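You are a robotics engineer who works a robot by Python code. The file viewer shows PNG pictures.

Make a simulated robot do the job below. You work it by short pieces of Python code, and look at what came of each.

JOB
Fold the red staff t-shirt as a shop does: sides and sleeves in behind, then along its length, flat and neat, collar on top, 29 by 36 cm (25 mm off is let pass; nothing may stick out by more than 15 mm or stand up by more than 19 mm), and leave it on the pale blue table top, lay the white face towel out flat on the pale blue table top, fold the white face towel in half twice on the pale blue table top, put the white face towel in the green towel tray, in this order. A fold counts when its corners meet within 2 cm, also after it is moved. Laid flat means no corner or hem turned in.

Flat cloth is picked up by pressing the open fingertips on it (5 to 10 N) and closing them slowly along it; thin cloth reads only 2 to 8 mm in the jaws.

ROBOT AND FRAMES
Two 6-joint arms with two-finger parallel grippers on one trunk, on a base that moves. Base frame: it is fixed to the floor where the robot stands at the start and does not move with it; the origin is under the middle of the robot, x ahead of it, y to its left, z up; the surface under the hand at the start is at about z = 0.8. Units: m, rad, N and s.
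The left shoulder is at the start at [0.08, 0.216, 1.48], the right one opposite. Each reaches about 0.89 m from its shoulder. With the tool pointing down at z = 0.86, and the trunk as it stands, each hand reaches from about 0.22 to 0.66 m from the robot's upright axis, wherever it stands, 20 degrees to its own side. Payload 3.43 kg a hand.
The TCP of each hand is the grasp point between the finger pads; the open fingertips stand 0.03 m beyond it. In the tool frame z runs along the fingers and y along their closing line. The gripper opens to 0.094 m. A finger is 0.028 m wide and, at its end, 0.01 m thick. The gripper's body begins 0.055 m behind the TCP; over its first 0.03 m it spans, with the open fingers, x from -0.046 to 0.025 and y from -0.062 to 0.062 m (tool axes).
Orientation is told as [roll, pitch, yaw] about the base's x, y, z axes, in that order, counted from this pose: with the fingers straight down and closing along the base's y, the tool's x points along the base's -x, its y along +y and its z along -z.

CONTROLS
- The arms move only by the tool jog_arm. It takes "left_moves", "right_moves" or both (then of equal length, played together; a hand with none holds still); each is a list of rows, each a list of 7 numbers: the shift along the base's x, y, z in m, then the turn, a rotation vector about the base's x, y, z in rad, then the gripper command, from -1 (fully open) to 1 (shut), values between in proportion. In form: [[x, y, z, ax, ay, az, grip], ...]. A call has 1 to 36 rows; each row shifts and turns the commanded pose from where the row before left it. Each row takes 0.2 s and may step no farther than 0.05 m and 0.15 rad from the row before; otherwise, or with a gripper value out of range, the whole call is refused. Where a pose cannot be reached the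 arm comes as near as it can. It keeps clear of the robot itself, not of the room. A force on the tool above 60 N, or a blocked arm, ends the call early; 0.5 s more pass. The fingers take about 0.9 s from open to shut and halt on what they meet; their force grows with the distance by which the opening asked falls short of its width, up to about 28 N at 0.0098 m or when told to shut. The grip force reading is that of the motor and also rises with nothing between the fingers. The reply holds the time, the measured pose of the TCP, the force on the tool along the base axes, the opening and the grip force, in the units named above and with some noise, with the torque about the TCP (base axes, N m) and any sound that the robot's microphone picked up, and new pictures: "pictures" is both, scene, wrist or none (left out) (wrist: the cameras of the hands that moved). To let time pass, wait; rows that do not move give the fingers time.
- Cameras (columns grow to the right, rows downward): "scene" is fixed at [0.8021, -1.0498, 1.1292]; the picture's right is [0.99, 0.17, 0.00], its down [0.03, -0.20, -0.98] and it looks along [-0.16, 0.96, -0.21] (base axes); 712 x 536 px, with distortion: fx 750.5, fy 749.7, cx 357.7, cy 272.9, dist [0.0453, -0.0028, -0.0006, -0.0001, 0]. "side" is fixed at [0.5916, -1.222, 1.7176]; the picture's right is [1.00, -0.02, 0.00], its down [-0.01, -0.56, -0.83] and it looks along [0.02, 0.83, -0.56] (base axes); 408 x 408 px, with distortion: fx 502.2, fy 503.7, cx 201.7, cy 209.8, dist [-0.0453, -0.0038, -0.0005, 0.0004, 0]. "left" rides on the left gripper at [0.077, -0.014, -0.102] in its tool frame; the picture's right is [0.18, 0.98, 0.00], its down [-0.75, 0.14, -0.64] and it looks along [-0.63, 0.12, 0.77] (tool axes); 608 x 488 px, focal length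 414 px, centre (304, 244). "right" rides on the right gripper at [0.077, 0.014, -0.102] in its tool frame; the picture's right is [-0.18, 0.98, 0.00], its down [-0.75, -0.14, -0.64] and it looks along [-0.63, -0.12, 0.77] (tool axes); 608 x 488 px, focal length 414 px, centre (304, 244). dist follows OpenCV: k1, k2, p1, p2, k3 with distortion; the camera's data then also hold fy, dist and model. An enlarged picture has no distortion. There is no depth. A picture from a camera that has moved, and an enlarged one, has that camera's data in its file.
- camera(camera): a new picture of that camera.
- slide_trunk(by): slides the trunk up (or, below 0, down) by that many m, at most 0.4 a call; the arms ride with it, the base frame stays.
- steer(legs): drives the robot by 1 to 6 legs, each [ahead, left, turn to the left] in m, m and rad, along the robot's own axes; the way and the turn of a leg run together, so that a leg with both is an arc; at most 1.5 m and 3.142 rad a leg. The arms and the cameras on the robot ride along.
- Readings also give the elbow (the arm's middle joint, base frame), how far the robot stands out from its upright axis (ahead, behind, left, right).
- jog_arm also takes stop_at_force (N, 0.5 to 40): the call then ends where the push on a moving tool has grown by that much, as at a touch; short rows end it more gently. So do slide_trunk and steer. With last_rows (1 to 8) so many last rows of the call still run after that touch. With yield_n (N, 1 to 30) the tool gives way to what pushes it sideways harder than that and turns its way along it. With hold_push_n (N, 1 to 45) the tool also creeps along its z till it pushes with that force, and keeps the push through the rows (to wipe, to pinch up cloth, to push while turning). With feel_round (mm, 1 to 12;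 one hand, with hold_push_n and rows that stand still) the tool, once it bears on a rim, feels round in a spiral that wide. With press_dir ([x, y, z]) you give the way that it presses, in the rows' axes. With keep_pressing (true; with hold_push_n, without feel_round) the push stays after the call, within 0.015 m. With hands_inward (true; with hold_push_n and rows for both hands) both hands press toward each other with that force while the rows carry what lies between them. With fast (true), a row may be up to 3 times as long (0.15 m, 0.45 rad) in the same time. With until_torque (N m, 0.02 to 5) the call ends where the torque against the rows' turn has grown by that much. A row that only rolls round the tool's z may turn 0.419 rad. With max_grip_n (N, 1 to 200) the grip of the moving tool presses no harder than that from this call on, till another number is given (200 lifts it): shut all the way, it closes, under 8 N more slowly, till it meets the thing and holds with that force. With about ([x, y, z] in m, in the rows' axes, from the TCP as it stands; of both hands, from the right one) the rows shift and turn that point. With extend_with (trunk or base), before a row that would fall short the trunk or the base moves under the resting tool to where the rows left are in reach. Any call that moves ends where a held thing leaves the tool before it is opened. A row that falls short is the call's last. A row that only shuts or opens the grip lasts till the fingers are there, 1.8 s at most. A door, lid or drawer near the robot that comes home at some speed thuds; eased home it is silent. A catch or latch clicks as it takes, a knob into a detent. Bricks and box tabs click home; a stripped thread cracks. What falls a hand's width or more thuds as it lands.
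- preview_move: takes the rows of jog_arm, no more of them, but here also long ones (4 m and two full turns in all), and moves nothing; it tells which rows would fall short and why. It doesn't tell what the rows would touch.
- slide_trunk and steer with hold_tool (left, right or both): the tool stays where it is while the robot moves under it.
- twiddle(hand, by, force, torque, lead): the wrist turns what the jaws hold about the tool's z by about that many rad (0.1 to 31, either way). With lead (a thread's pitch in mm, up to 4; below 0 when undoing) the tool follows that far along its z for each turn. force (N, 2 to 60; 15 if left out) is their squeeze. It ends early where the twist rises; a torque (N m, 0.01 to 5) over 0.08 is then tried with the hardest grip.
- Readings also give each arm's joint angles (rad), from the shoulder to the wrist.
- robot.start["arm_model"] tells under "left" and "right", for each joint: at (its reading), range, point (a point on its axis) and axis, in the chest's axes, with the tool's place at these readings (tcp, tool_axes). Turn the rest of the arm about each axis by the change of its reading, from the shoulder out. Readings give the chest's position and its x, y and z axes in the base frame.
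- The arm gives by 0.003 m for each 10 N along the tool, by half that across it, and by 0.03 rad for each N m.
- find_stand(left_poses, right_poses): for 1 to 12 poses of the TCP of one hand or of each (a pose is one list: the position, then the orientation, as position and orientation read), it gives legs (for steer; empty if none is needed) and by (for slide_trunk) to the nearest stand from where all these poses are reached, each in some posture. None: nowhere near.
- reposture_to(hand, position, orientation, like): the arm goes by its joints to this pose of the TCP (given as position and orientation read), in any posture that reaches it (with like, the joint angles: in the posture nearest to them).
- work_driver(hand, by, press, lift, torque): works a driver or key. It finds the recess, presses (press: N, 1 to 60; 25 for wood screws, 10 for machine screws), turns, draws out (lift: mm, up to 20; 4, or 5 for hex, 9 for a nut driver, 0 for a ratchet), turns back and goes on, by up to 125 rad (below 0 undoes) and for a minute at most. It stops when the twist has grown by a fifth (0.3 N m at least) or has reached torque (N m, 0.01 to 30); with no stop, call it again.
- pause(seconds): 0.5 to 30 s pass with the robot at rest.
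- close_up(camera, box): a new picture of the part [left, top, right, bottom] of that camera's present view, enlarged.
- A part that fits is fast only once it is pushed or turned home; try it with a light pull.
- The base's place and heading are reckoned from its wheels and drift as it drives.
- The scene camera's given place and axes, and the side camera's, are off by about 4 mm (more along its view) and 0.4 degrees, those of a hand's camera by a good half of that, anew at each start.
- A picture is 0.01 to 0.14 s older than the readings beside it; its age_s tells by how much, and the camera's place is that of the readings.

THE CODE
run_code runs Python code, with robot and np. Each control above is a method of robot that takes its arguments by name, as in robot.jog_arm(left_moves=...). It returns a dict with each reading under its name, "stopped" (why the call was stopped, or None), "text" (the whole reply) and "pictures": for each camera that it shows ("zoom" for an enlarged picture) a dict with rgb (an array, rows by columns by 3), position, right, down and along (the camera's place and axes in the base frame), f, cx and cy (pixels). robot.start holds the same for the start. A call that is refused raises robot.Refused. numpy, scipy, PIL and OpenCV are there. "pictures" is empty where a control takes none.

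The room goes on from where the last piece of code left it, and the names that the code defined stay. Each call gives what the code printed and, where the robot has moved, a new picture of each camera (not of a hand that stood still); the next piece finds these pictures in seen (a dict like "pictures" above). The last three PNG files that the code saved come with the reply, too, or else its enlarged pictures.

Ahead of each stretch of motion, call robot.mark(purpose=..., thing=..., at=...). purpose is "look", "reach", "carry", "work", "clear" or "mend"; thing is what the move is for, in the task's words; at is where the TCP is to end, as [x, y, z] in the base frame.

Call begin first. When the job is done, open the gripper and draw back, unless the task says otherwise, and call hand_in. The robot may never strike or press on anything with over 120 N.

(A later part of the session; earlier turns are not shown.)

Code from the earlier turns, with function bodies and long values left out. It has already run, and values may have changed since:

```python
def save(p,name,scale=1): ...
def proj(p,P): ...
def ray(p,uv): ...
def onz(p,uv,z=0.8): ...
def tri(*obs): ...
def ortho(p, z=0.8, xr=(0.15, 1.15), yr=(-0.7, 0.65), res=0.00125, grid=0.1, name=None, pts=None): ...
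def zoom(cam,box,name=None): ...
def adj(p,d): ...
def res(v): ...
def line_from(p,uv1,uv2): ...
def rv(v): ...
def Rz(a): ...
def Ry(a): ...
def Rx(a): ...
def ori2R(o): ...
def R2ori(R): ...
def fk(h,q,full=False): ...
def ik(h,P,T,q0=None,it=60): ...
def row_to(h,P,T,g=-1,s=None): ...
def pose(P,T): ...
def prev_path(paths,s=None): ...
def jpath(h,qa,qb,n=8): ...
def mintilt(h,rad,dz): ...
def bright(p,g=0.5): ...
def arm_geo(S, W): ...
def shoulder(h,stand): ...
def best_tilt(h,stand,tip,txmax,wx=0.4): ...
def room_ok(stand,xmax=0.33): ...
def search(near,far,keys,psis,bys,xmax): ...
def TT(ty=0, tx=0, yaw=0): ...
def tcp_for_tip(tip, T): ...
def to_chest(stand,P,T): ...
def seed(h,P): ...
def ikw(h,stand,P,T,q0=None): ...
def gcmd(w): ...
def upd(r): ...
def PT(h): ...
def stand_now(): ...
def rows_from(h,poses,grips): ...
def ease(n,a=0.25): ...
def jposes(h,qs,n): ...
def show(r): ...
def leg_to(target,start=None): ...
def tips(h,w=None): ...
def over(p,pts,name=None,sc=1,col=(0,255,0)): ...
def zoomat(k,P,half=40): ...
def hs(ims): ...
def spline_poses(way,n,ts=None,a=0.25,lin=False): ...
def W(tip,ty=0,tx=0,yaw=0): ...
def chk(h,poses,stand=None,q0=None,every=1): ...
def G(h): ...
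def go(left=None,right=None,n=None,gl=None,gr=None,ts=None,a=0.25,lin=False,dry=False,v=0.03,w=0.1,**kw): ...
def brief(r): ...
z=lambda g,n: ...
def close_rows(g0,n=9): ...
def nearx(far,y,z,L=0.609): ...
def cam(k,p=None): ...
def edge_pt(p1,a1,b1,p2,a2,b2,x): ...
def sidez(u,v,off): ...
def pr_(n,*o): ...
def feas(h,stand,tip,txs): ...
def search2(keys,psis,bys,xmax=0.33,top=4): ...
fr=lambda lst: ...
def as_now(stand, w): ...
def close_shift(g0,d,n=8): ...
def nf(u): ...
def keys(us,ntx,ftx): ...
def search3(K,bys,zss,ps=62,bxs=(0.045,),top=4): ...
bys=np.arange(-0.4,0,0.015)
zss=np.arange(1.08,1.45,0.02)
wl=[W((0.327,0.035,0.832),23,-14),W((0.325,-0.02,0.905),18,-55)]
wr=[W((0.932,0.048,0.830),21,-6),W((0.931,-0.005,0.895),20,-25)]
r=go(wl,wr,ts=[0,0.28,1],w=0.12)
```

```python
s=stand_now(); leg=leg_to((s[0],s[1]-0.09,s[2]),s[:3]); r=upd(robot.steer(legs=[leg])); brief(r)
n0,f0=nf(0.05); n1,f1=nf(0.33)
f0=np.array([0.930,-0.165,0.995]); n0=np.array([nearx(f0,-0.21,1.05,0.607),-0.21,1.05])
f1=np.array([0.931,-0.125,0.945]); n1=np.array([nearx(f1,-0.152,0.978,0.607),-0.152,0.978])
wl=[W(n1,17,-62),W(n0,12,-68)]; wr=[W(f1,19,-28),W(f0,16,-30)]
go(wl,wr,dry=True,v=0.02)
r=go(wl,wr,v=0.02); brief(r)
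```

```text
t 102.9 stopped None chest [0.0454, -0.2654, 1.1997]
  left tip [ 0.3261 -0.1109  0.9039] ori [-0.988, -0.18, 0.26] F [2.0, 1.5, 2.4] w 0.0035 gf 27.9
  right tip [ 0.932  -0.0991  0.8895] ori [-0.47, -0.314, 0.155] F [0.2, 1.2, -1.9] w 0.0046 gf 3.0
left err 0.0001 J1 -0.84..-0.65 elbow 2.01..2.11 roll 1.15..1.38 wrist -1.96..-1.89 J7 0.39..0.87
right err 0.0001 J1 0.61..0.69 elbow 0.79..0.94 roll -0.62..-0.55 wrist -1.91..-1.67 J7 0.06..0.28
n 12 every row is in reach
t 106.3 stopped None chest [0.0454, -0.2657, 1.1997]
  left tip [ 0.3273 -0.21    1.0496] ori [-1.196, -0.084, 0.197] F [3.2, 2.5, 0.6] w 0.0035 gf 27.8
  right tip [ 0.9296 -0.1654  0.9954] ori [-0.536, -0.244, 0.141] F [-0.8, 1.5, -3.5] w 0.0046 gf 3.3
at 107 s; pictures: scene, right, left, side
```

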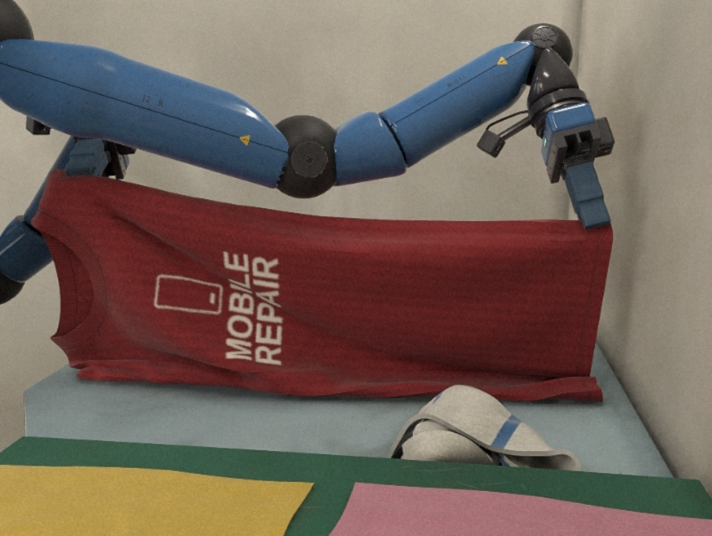

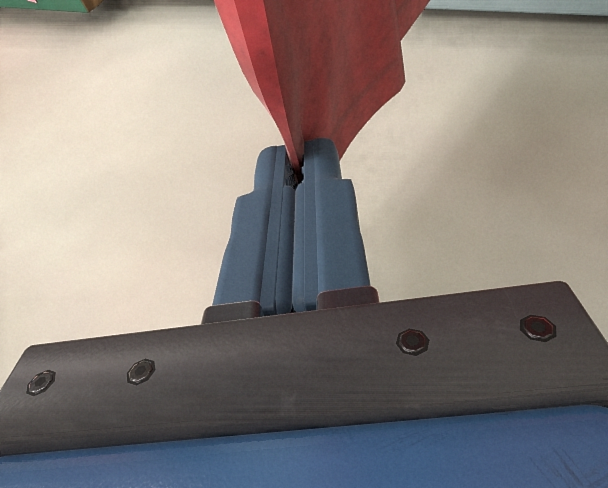

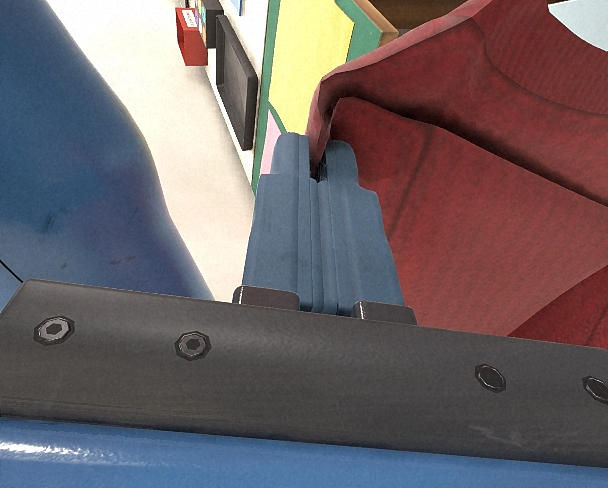

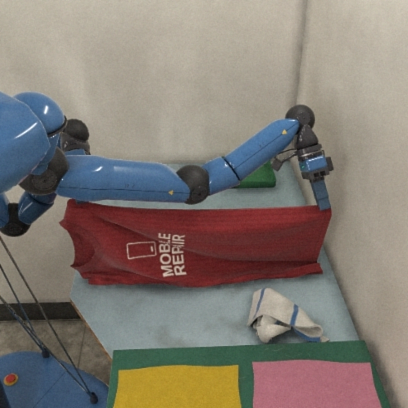

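```python
F=[(0.930,-0.167,1.003),(0.930,-0.165,0.992),(0.930,-0.150,0.982),(0.930,-0.100,0.945),(0.930,-0.055,0.913)]
N=[(-0.211,1.064),(-0.206,1.040),(-0.184,1.024),(-0.125,0.972),(-0.070,0.921)]
tyn=[11,13,14,17,20]; txn=[-68,-68,-67,-63,-58]; tyf=[16,16,17,19,21]; txf=[-30,-30,-30,-30,-30]
wl=[W((nearx(f,*n_,0.608),*n_),a_,b_) for f,n_,a_,b_ in zip(F,N,tyn,txn)]; wr=[W(f,a_,b_) for f,a_,b_ in zip(F,tyf,txf)]
ts=[0,0.13,0.28,0.42,0.72,1]
go(wl,wr,ts=ts,n=20,dry=True)
for stnd in [(0.055,-0.13,stand_now()[2],1.2),(0.06,-0.115,stand_now()[2],1.17)]:
    print(stnd)
    for h,ws in [('left',[W((0.322,-0.07,0.921),20,-58),W((0.322,-0.07,0.921),8,-64),W((0.322,-0.02,0.875),18,-58),W((0.324,0.05,0.817),21,-50)]),('right',[wr[-1],W((0.93,-0.04,0.895),22,-65),W((0.93,0.0,0.865),24,-65),W((0.93,0.066,0.819),27,-48)])]:
        for w_ in ws:
            q,e=ikw(h,stnd,*w_); print('  ',h,q.round(2),round(e,4))
```

```text
left err 0.0001 J1 -0.84..-0.54 elbow 1.97..2.12 roll 1.23..1.40 wrist -2.00..-1.89 J7 0.38..0.91
right err 0.0001 J1 0.53..0.69 elbow 0.48..0.95 roll -0.63..-0.62 wrist -1.92..-1.61 J7 0.05..0.40
n 20 every row is in reach
(0.055, -0.13, np.float64(1.0811625318447702), 1.2)
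   left [-0.86  0.16  0.    2.18  1.07 -1.8   0.54] 0.0
   left [-0.83  0.25  0.    1.98  1.26 -1.91  0.52] 0.0001
   left [-0.73  0.14  0.    2.03  1.12 -1.85  0.35] 0.0
   left [-0.6   0.13  0.    1.93  0.99 -1.87  0.1 ] 0.0
   right [ 0.72  0.88  0.    1.16 -0.62 -1.79  0.05] 0.0
   right [ 0.56  1.02  0.    0.5  -1.16 -1.64  0.26] 0.0
   right [ 0.51  1.16  0.    0.13 -1.15 -1.56  0.49] 0.0222
   right [ 0.47  1.21  0.    0.03 -0.94 -1.38  0.66] 0.0223
(0.06, -0.115, np.float64(1.0811625318447702), 1.17)
   left [-0.9   0.2   0.    2.24  1.06 -1.83  0.65] 0.0
   left [-0.87  0.28  0.    2.05  1.27 -1.91  0.63] 0.0
   left [-0.76  0.16  0.    2.11  1.13 -1.87  0.46] 0.0
   left [-0.63  0.13  0.    2.02  1.01 -1.9   0.2 ] 0.0
   right [ 0.74  0.89  0.    1.24 -0.62 -1.85 -0.02] 0.0
   right [ 0.58  0.93  0.    0.78 -1.18 -1.7   0.08] 0.0
   right [ 0.52  1.03  0.    0.48 -1.17 -1.64  0.28] 0.0
   right [ 0.48  1.08  0.    0.38 -0.93 -1.51  0.47] 0.0001
at 108 s; pictures: scene, side
```

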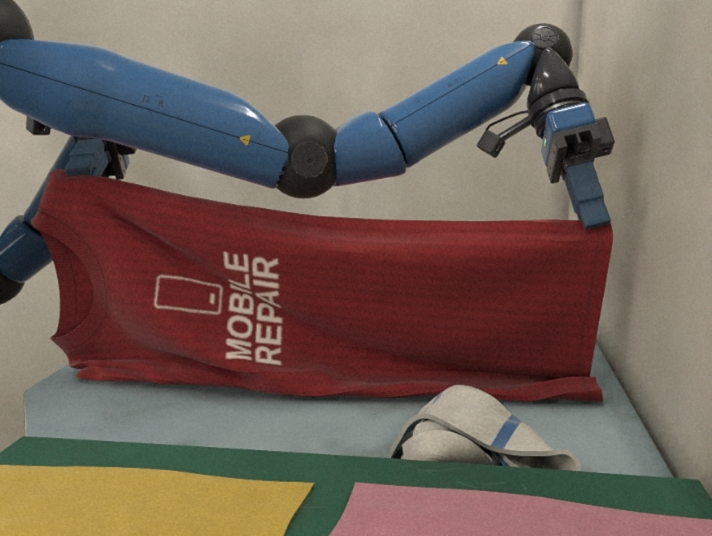

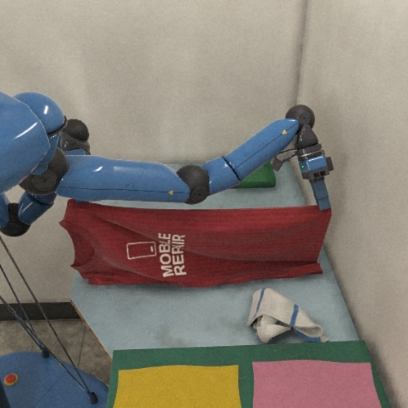

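```python
r=go(wl,wr,ts=ts,n=20); brief(r)
s=stand_now(); leg=leg_to((0.058,-0.125,s[2]),s[:3]); print(leg)
r=upd(robot.steer(legs=[leg],hold_tool='both')); brief(r); print(r['left_joint angles'],r['right_joint angles'])
```

```text
t 112.1 stopped None chest [0.0453, -0.2654, 1.1997]
  left tip [ 0.322  -0.0698  0.9209] ori [-1.037, -0.176, 0.298] F [1.4, 2.1, 0.8] w 0.0035 gf 27.7
  right tip [ 0.9302 -0.054   0.9131] ori [-0.559, -0.313, 0.195] F [-0.5, -0.1, -1.7] w 0.0046 gf 3.4
[0.12987656718259388, 0.05482268961721214, 0.0]
t 116.0 stopped None chest [0.0574, -0.1268, 1.1998]
  left tip [ 0.3216 -0.0714  0.9212] ori [-1.037, -0.178, 0.298] F [0.1, 2.5, 2.1] w 0.0035 gf 28.2
  right tip [ 0.9298 -0.055   0.9135] ori [-0.557, -0.312, 0.195] F [-2.7, 3.5, -1.4] w 0.0046 gf 4.2
[-0.876, 0.15, 0.0, 2.19, 1.059, -1.799, 0.557] [0.719, 0.867, 0.0, 1.183, -0.618, -1.796, 0.035]
at 116 s; pictures: scene, right, left, side
```

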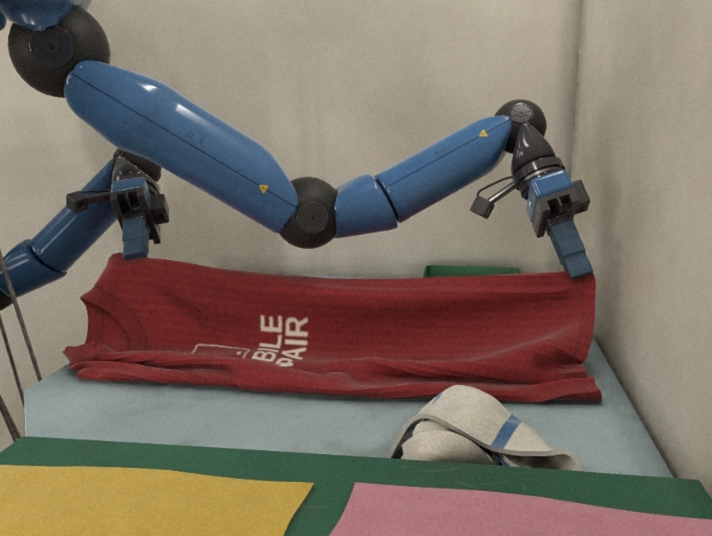

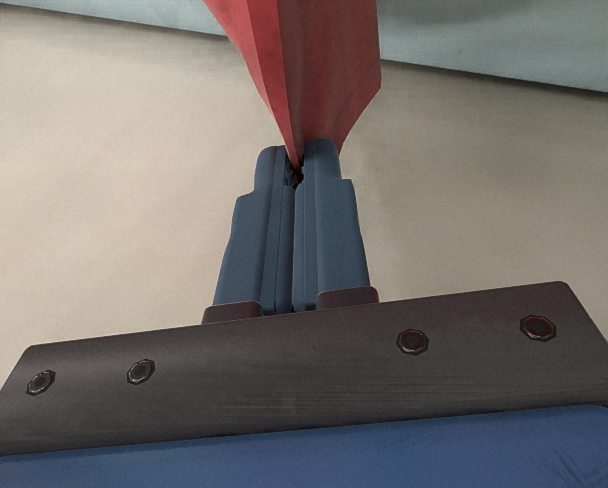

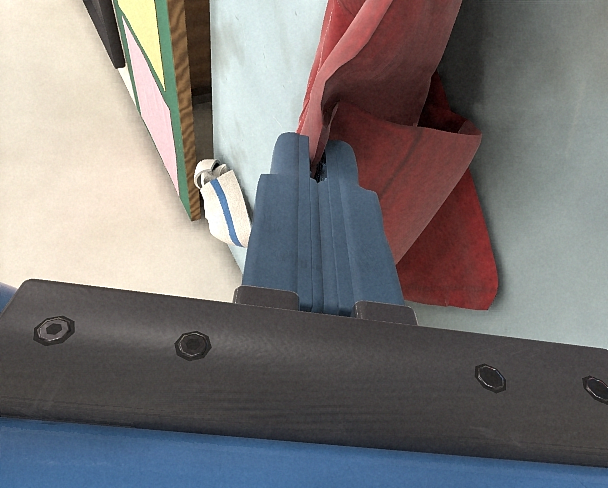

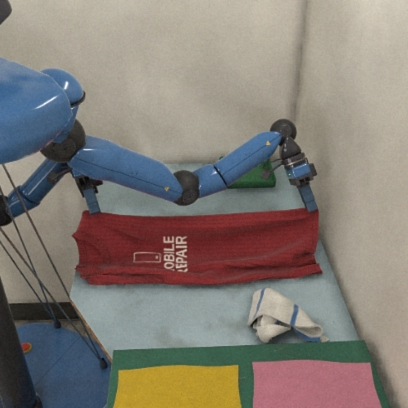

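```python
def onx(p,uv,x):
    d=ray(p,uv); return p['position']+d*(x-p['position'][0])/d[0]
for x in [0.93,0.94,0.95]: print(onx(seen['right'],(382,88),x).round(3))
print('right sleeve tip',onz(seen['left'],(490,310),0.803).round(3),onz(seen['left'],(410,303),0.803).round(3))
za=zoom('scene',[50,300,330,420]); zb=zoom('scene',[340,300,620,420]); zc=zoom('side',[60,200,340,300])
save(np.vstack([za['rgb'][100:450],zb['rgb'][100:450]]),'a.png'); zl=zoom('left',[300,0,608,330],'b.png'); zs_=cam('side',zoom('side',[60,190,200,330])); zt=cam('side',zoom('side',[200,190,340,330])); save(hs([zs_['rgb'],zt['rgb']]),'c.png',1.5)
```

```text
[ 0.93  -0.044  0.868]
[ 0.94  -0.048  0.857]
[ 0.95  -0.052  0.847]
right sleeve tip [ 0.429 -0.003  0.803] [ 0.504 -0.041  0.803]
at 117 s; pictures: a.png, b.png, c.png
```

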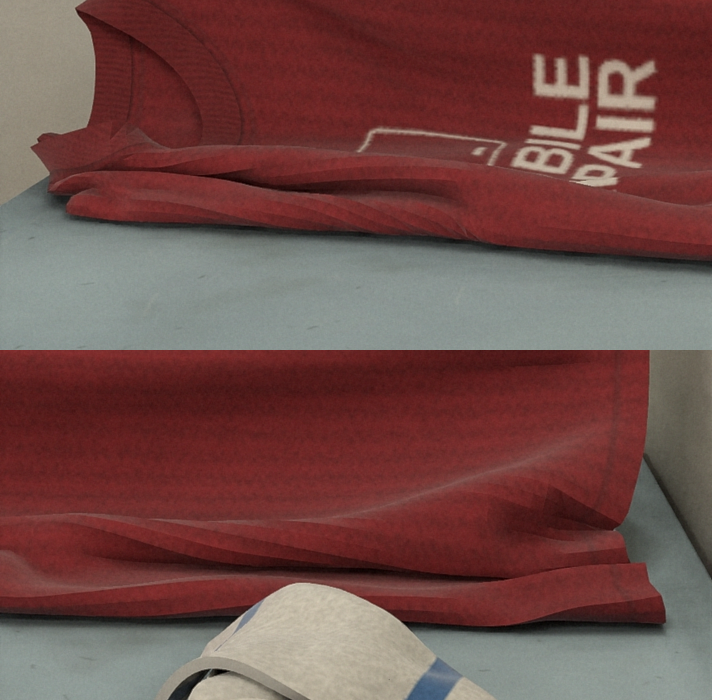

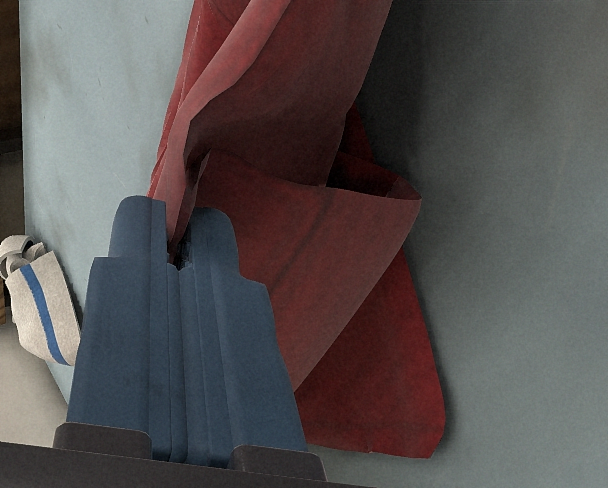

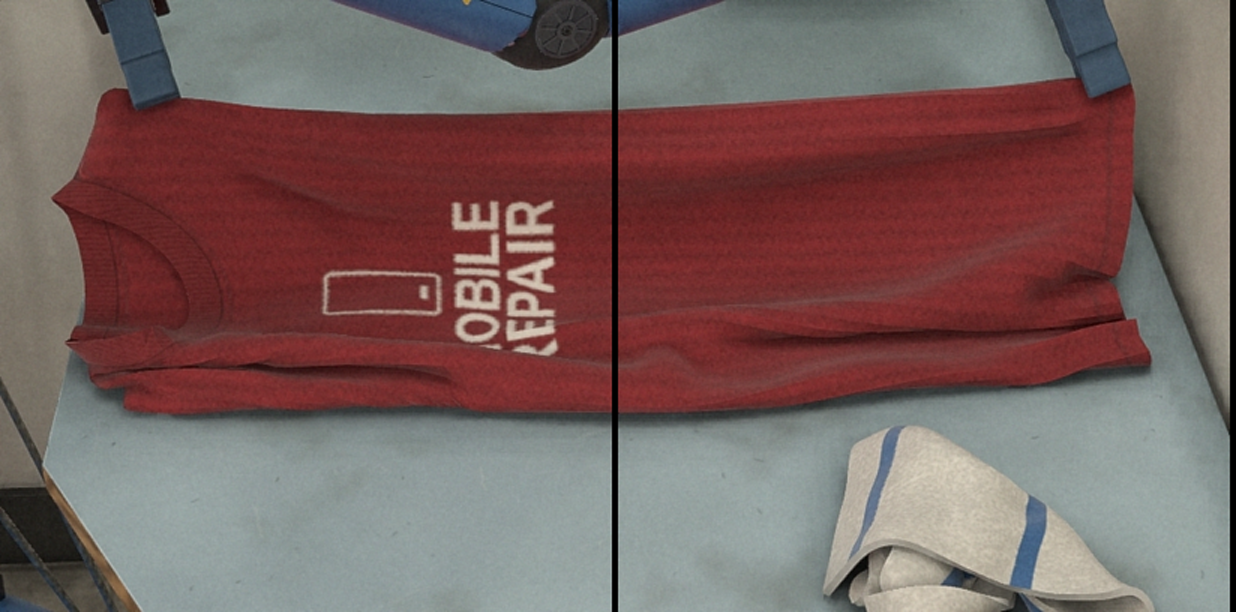

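```python
r=upd(robot.slide_trunk(by=-0.04,hold_tool='both')); brief(r)
F=[(0.929,-0.040,0.893),(0.929,-0.018,0.868),(0.929,0.018,0.850),(0.930,0.048,0.833),(0.931,0.072,0.819)]
N=[(-0.052,0.903),(-0.027,0.880),(0.003,0.856),(0.032,0.835),(0.056,0.818)]
tyn=[20,20,20,21,21]; txn=[-58,-58,-56,-53,-50]; tyf=[22,23,24,26,27]; txf=[-48,-62,-62,-56,-50]
wl=[W((nearx(f,*n_,0.608),*n_),a_,b_) for f,n_,a_,b_ in zip(F,N,tyn,txn)]; wr=[W(f,a_,b_) for f,a_,b_ in zip(F,tyf,txf)]
go(wl,wr,n=20,dry=True)
r=go(wl[:3],wr[:3],n=13); brief(r)
```

```text
t 118.4 stopped None chest [0.0579, -0.1263, 1.1595]
  left tip [ 0.322  -0.0707  0.9216] ori [-1.037, -0.178, 0.298] F [1.0, 1.4, 1.8] w 0.0035 gf 28.0
  right tip [ 0.9298 -0.0543  0.9135] ori [-0.558, -0.312, 0.196] F [-1.5, 1.9, -2.1] w 0.0046 gf 3.5
left err 0.0001 J1 -0.87..-0.59 elbow 2.02..2.24 roll 1.03..1.13 wrist -1.94..-1.86 J7 0.21..0.67
right err 0.0127 J1 0.46..0.71 elbow 0.03..1.20 roll -1.12..-0.66 wrist -1.85..-1.44 J7 -0.01..0.61
n 20 right hand would fall short: row 12, 20 (row 12: the arm is stretched; short by 0.009 m and 0.0 rad; the last pose is in reach with the trunk moved by -0.05 m; with extend_with the robot looks for a place from which the rows are in reach)
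n 13 right hand would fall short: row 12 (row 12: the arm is stretched; short by 0.005 m and 0.0 rad; the last pose is in reach with the trunk moved by -0.05 m; with extend_with the robot looks for a place from which the rows are in reach)
not moved
at 119 s; pictures: scene, side
```

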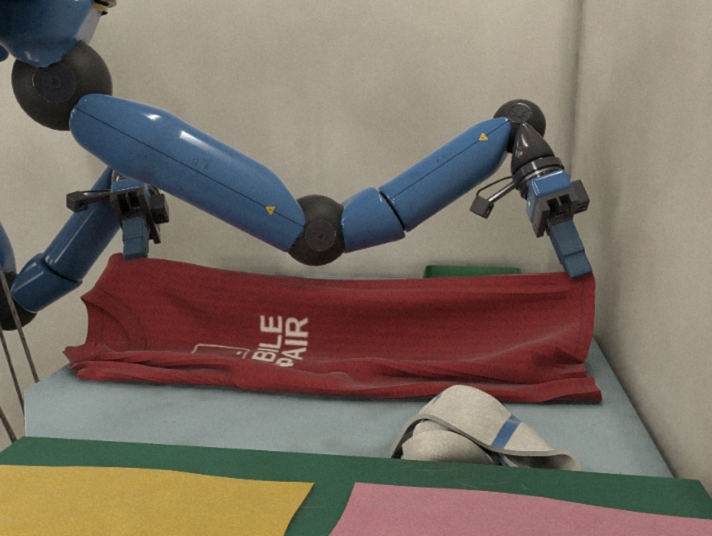

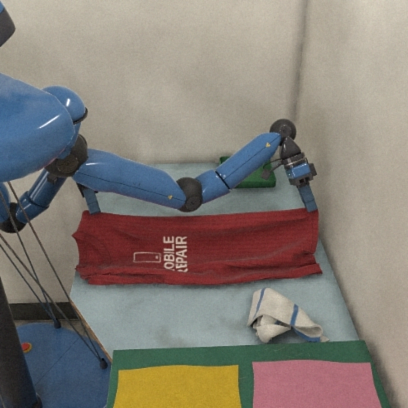

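```python
F=[(0.928,-0.040,0.893),(0.927,-0.018,0.868),(0.926,0.018,0.850),(0.926,0.048,0.833),(0.927,0.072,0.819)]
tyf=[23,25,28,29,30]; txf=[-48,-61,-60,-54,-48]
wl=[W((nearx(f,*n_,0.608),*n_),a_,b_) for f,n_,a_,b_ in zip(F,N,tyn,txn)]; wr=[W(f,a_,b_) for f,a_,b_ in zip(F,tyf,txf)]
go(wl,wr,n=20,dry=True)
r=go(wl[:3],wr[:3],n=13); brief(r)
```

```text
left err 0.0001 J1 -0.87..-0.59 elbow 2.03..2.24 roll 1.04..1.13 wrist -1.95..-1.86 J7 0.21..0.67
right err 0.0001 J1 0.45..0.71 elbow 0.49..1.20 roll -1.12..-0.66 wrist -1.85..-1.52 J7 -0.02..0.43
n 20 every row is in reach
t 121.8 stopped None chest [0.0577, -0.1264, 1.1596]
  left tip [0.318  0.0032 0.8556] ori [-1.009, -0.192, 0.293] F [1.3, -0.1, 2.5] w 0.0035 gf 28.0
  right tip [0.9261 0.018  0.8503] ori [-1.096, -0.241, 0.429] F [-1.9, 0.5, -1.9] w 0.0046 gf 2.4
at 122 s; pictures: scene, right, left, side
```

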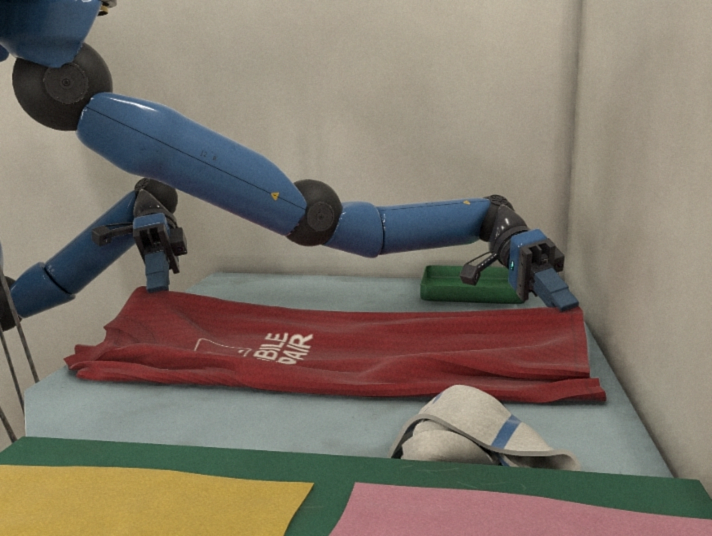

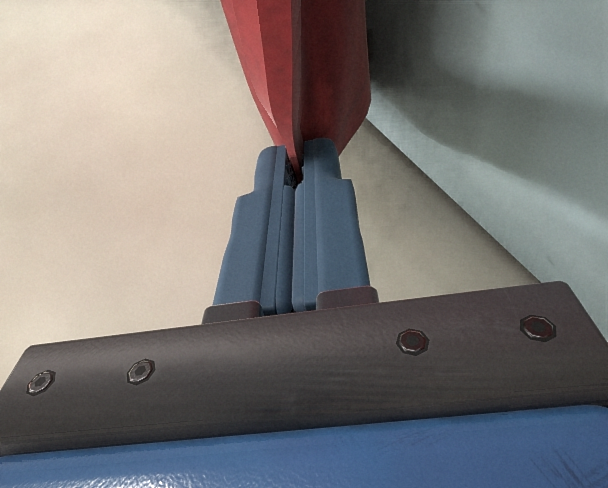

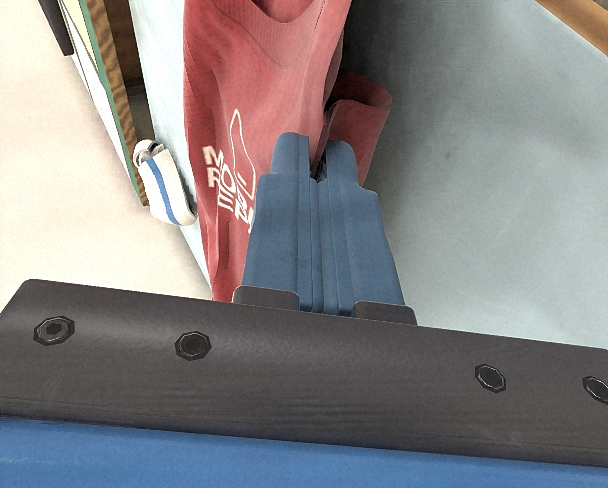

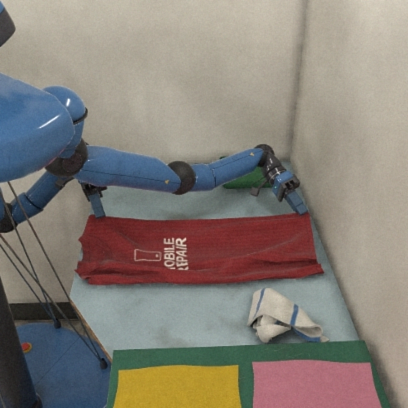

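```python
r=go(wl[3:],wr[3:],n=8); brief(r)
def topview(name='a.png',z=0.81,xr=(0.2,1.02),yr=(-0.35,0.4),res=0.001,box=(60,150,340,330)):
    p=cam('side',zoom('side',box)); ortho(p,z=z,xr=xr,yr=yr,res=res,name=name,grid=0.05); return p
za=zoom('scene',[50,280,330,420]); zb=zoom('scene',[340,280,620,420]); topview()
save(np.vstack([za['rgb'][100:450],zb['rgb'][100:450]]),'b.png')
```

```text
t 124.4 stopped None chest [0.0578, -0.1263, 1.1595]
  left tip [0.3193 0.0554 0.8176] ori [-0.904, -0.229, 0.29] F [2.4, 0.3, 1.5] w 0.0035 gf 27.5
  right tip [0.9273 0.0708 0.8186] ori [-0.918, -0.335, 0.408] F [-2.1, -0.5, -0.6] w 0.0046 gf 3.5
at 125 s; pictures: scene, right, left, side, a.png, b.png
```

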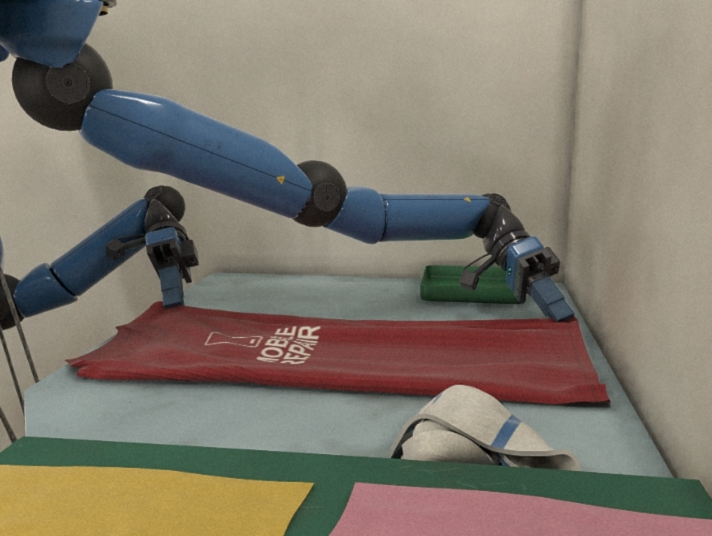

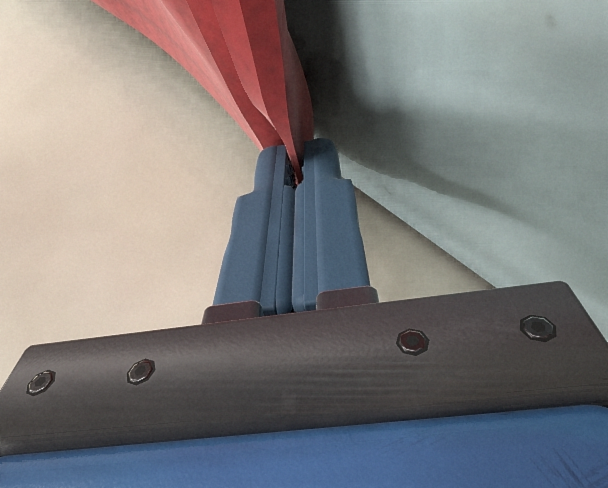

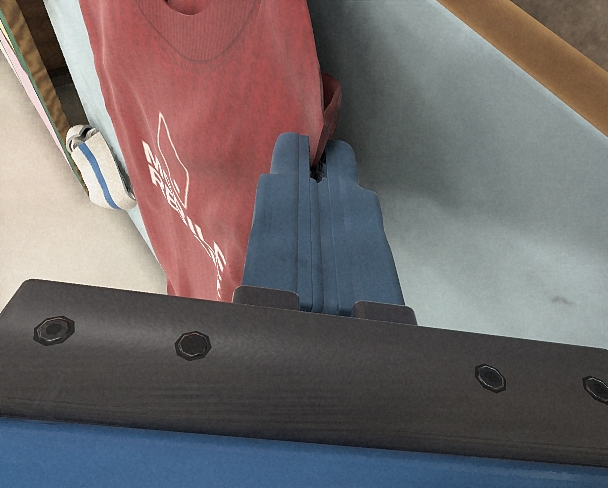

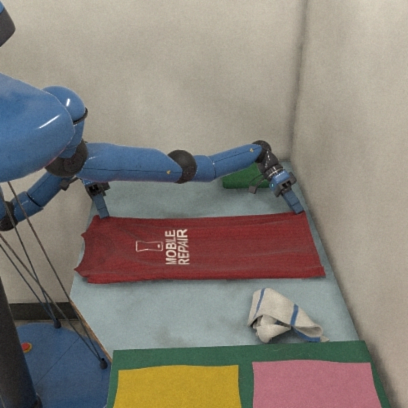

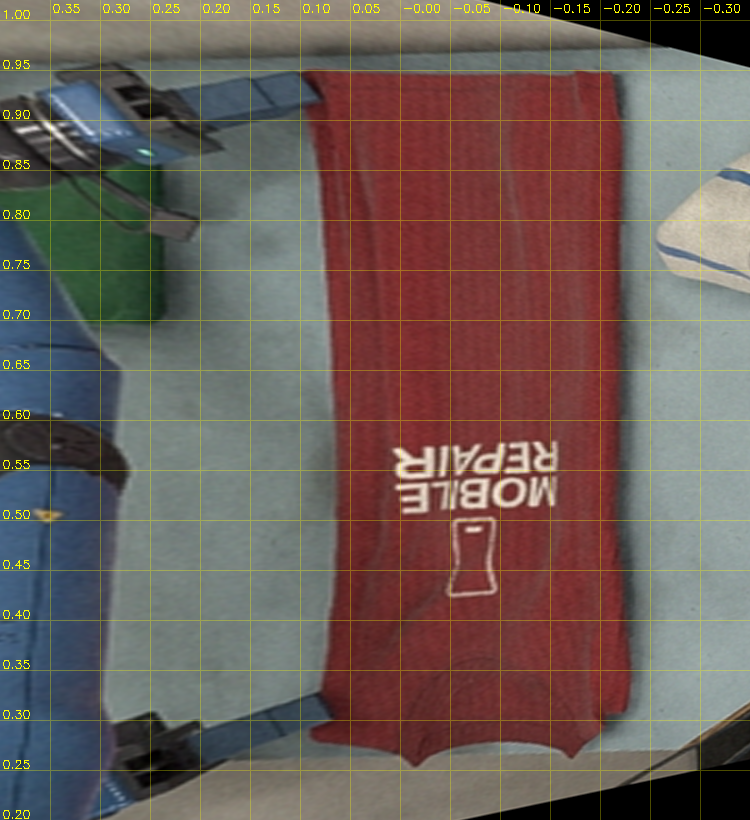

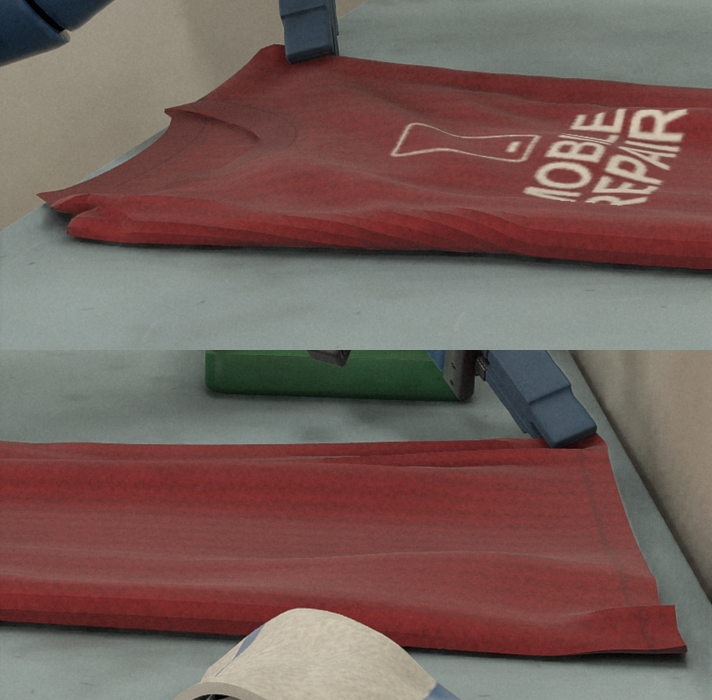

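```python
robot.mark(purpose='clear',thing='red staff t-shirt',at=[0.33,0.11,0.90])
r=upd(robot.jog_arm(left_moves=z(gcmd(0.016),2),right_moves=z(gcmd(0.016),2))); GR={'left':gcmd(0.016),'right':gcmd(0.016)}
gg=([0,0.4,1],[gcmd(0.016),gcmd(0.02),gcmd(0.04)])
r=go([W((0.312,0.080,0.835),21,-50),W((0.335,0.10,0.885),27,-45)],[W((0.913,0.094,0.836),30,-48),W((0.87,0.09,0.89),22,-30)],ts=[0,0.4,1],n=9,gl=gg,gr=gg); brief(r)
za=zoom('scene',[50,280,330,420]); zb=zoom('scene',[340,280,620,420]); topview()
save(np.vstack([za['rgb'][100:450],zb['rgb'][100:450]]),'b.png')
```

```text
n 9 left hand would fall short: row 5 (row 5: joint 5 at its end (1 is at the shoulder); short by 0.013 m and 0.017 rad; the last pose is in reach with the trunk moved by 0.05 m; with extend_with the robot looks for a place from which the rows are in reach)
not moved
at 127 s; pictures: scene, right, left, side, a.png, b.png
```

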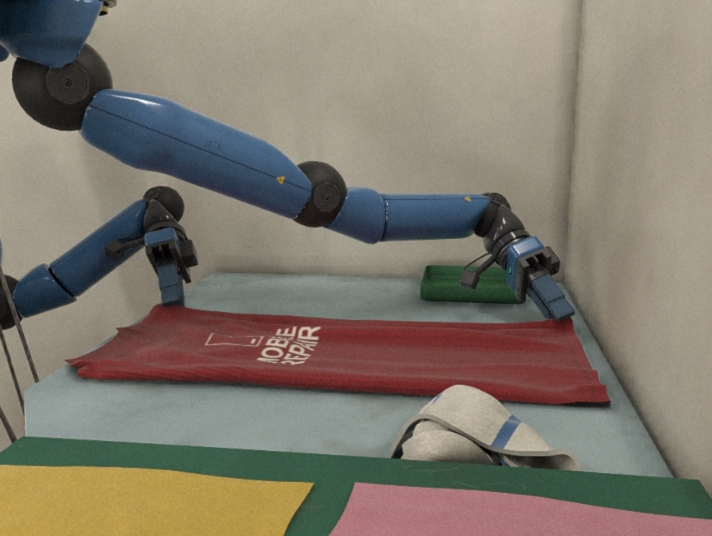

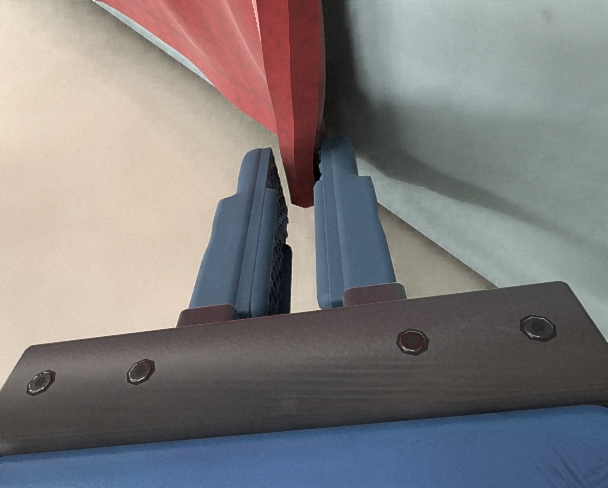

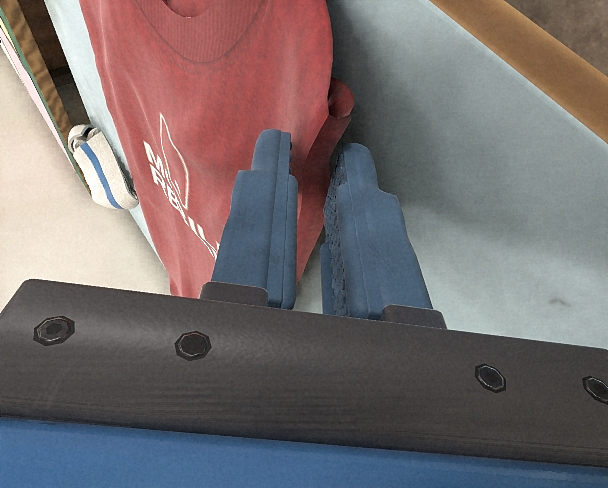

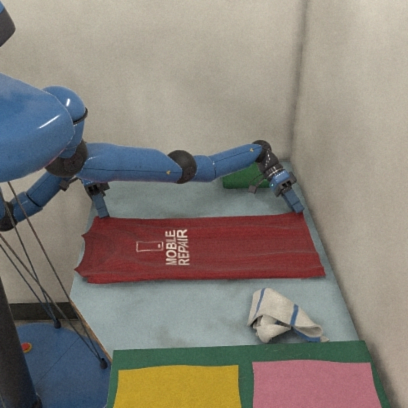

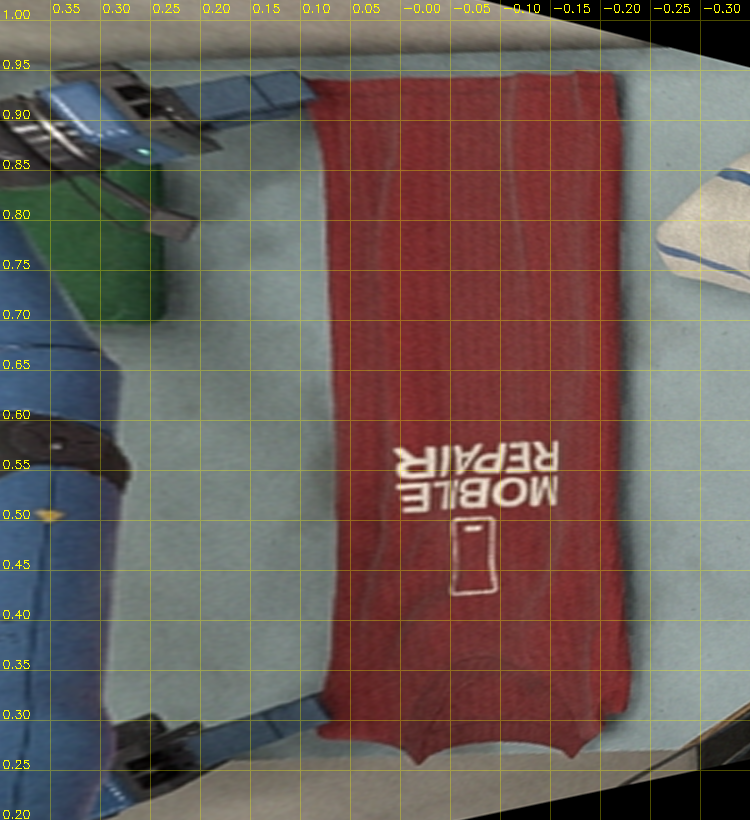

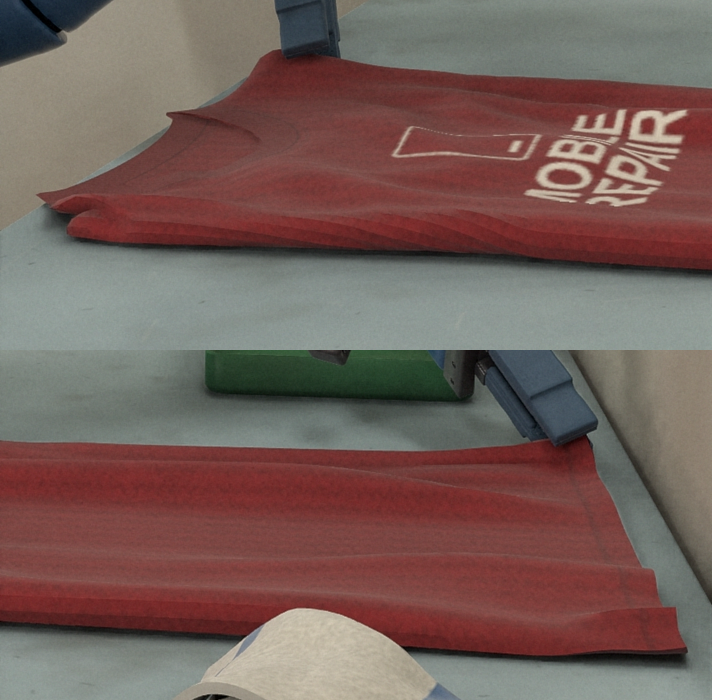

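```python
r=go([W((0.312,0.085,0.836),23,-52)],[W((0.912,0.097,0.836),30,-48)],n=5,gl=gcmd(0.02),gr=gcmd(0.02)); brief(r)
if r:
    r=upd(robot.slide_trunk(by=0.27)); brief(r)
    za=zoom('scene',[50,280,330,420]); zb=zoom('scene',[340,280,620,420]); topview()
    save(np.vstack([za['rgb'][100:450],zb['rgb'][100:450]]),'b.png')
```

```text
t 128.3 stopped None chest [0.0576, -0.1263, 1.1595]
  left tip [0.3127 0.0854 0.8368] ori [-0.944, -0.237, 0.321] F [2.3, 0.7, 0.6] w 0.0197 gf 0.1
  right tip [0.9118 0.097  0.8351] ori [-0.911, -0.346, 0.407] F [-0.3, -0.1, -1.9] w 0.0194 gf 0.0
t 132.1 stopped None chest [0.058, -0.1259, 1.4299]
  left tip [0.3126 0.0852 1.1062] ori [-0.944, -0.236, 0.321] F [1.3, 2.3, 2.1] w 0.0197 gf 0.1
  right tip [0.912  0.0971 1.1046] ori [-0.911, -0.344, 0.407] F [-1.6, 1.1, -2.0] w 0.0194 gf 0.0
at 132 s; pictures: scene, right, left, side, a.png, b.png
```

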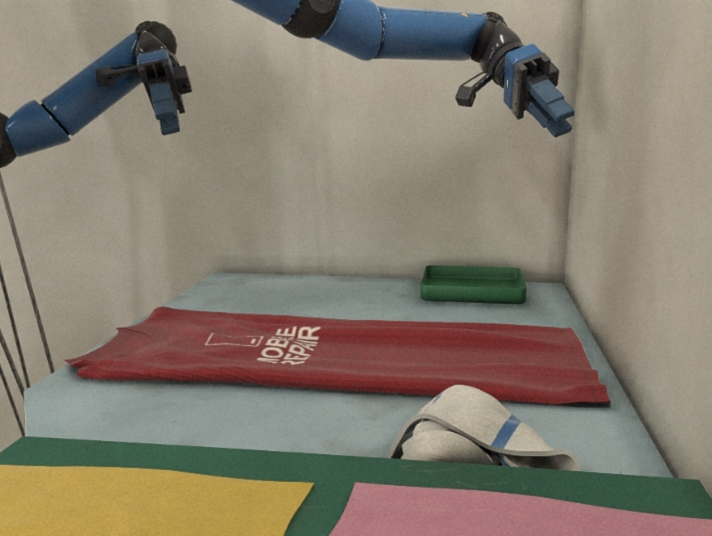

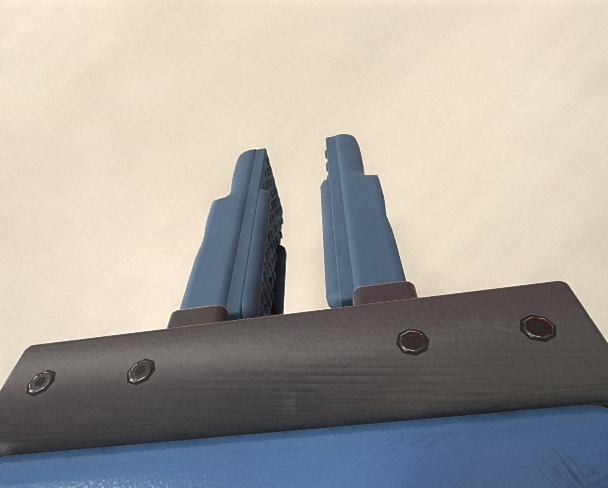

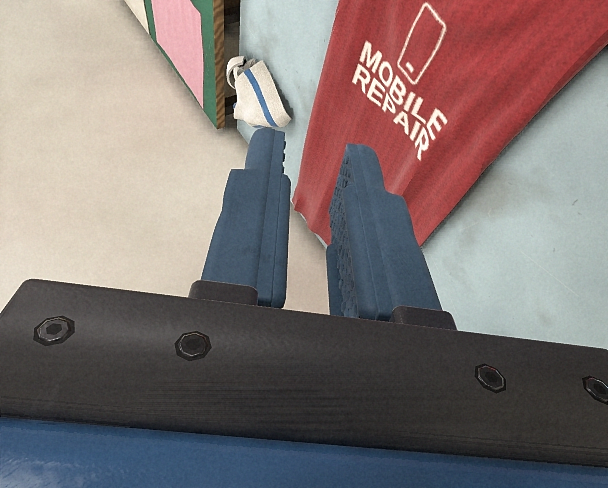

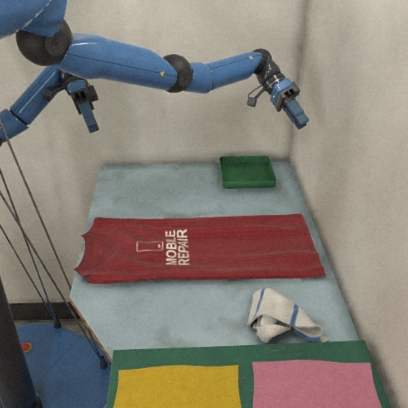

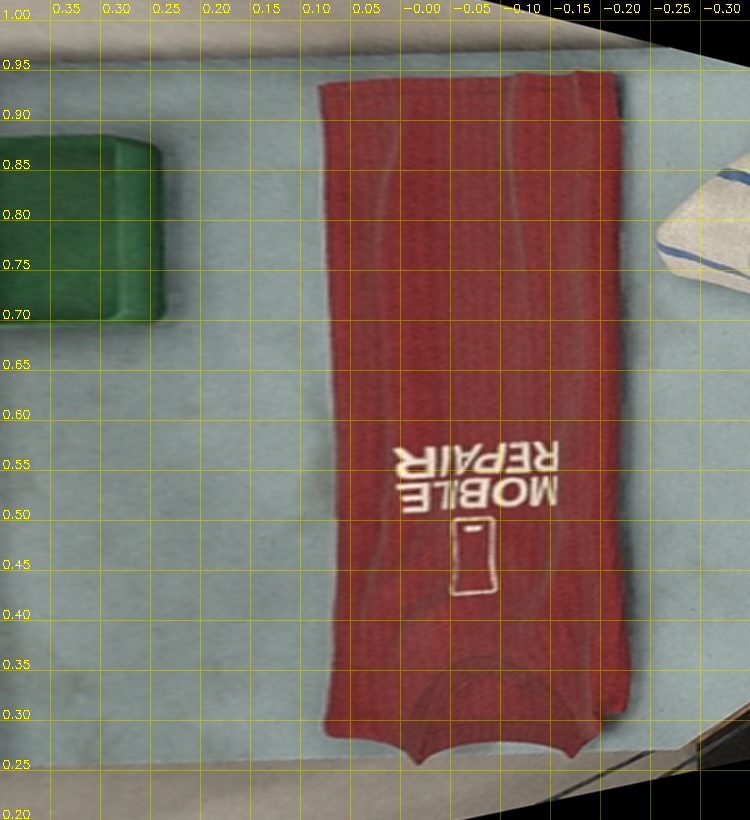

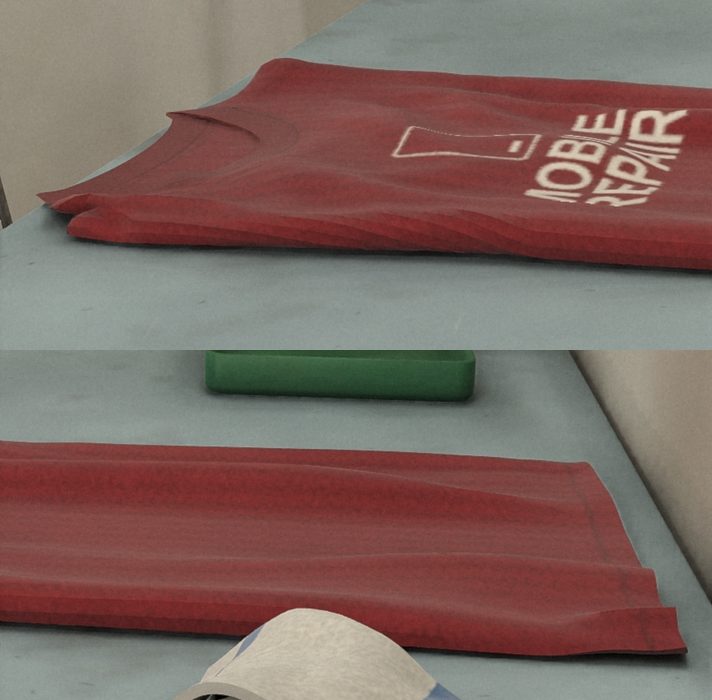

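```python
V4={k:dict(v) for k,v in seen.items()}
S3=(0.02,-0.08,0.0,1.43)
robot.mark(purpose='reach',thing='red staff t-shirt',at=[0.618,-0.198,0.84])
leg=leg_to(S3,stand_now()[:3]); print(leg)
# swept check of the right hand
s=stand_now(); P,T=PT('right'); pc=Rz(-s[2])@(P+0.03*T[:,2]-[s[0],s[1],0])
for t in np.linspace(0,1,7):
    th=leg[2]*t; V=np.array([[np.sin(th),-(1-np.cos(th))],[1-np.cos(th),np.sin(th)]])/leg[2]
    b=np.array(s[:2])+Rz(s[2])[:2,:2]@V@leg[:2]; print(b.round(3),(Rz(s[2]+th)@pc+[b[0],b[1],0]).round(3))
r=upd(robot.steer(legs=[leg])); brief(r); print(stand_now(),r['left_joint angles'],r['right_joint angles'])
```

```text
[-0.009380619666824602, 0.06189208940179491, -1.0821919249754042]
[ 0.058 -0.126] [0.912 0.097 1.109]
[ 0.049 -0.122] [ 0.929 -0.055  1.109]
[ 0.04  -0.116] [ 0.918 -0.208  1.109]
[ 0.033 -0.108] [ 0.879 -0.357  1.109]
[ 0.027 -0.1  ] [ 0.815 -0.496  1.109]
[ 0.022 -0.09 ] [ 0.727 -0.622  1.109]
[ 0.02 -0.08] [ 0.618 -0.729  1.109]
t 135.4 stopped None chest [0.0201, -0.0802, 1.4299]
  left tip [ 0.3266 -0.2052  1.1064] ori [-0.944, -0.236, -0.759] F [2.1, -1.4, 2.1] w 0.0197 gf 0.0
  right tip [ 0.6196 -0.7282  1.1055] ori [-0.911, -0.346, -0.672] F [0.5, -0.4, -1.0] w 0.0194 gf 0.0
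(0.0201, -0.0802, np.float64(0.002399995392015925), 1.4299) [-0.497, 0.19, 0.0, 2.03, 1.11, -1.991, 0.23] [0.408, 1.042, 0.0, 0.541, -0.955, -1.585, 0.422]
at 135 s; pictures: scene, right, left, side
```

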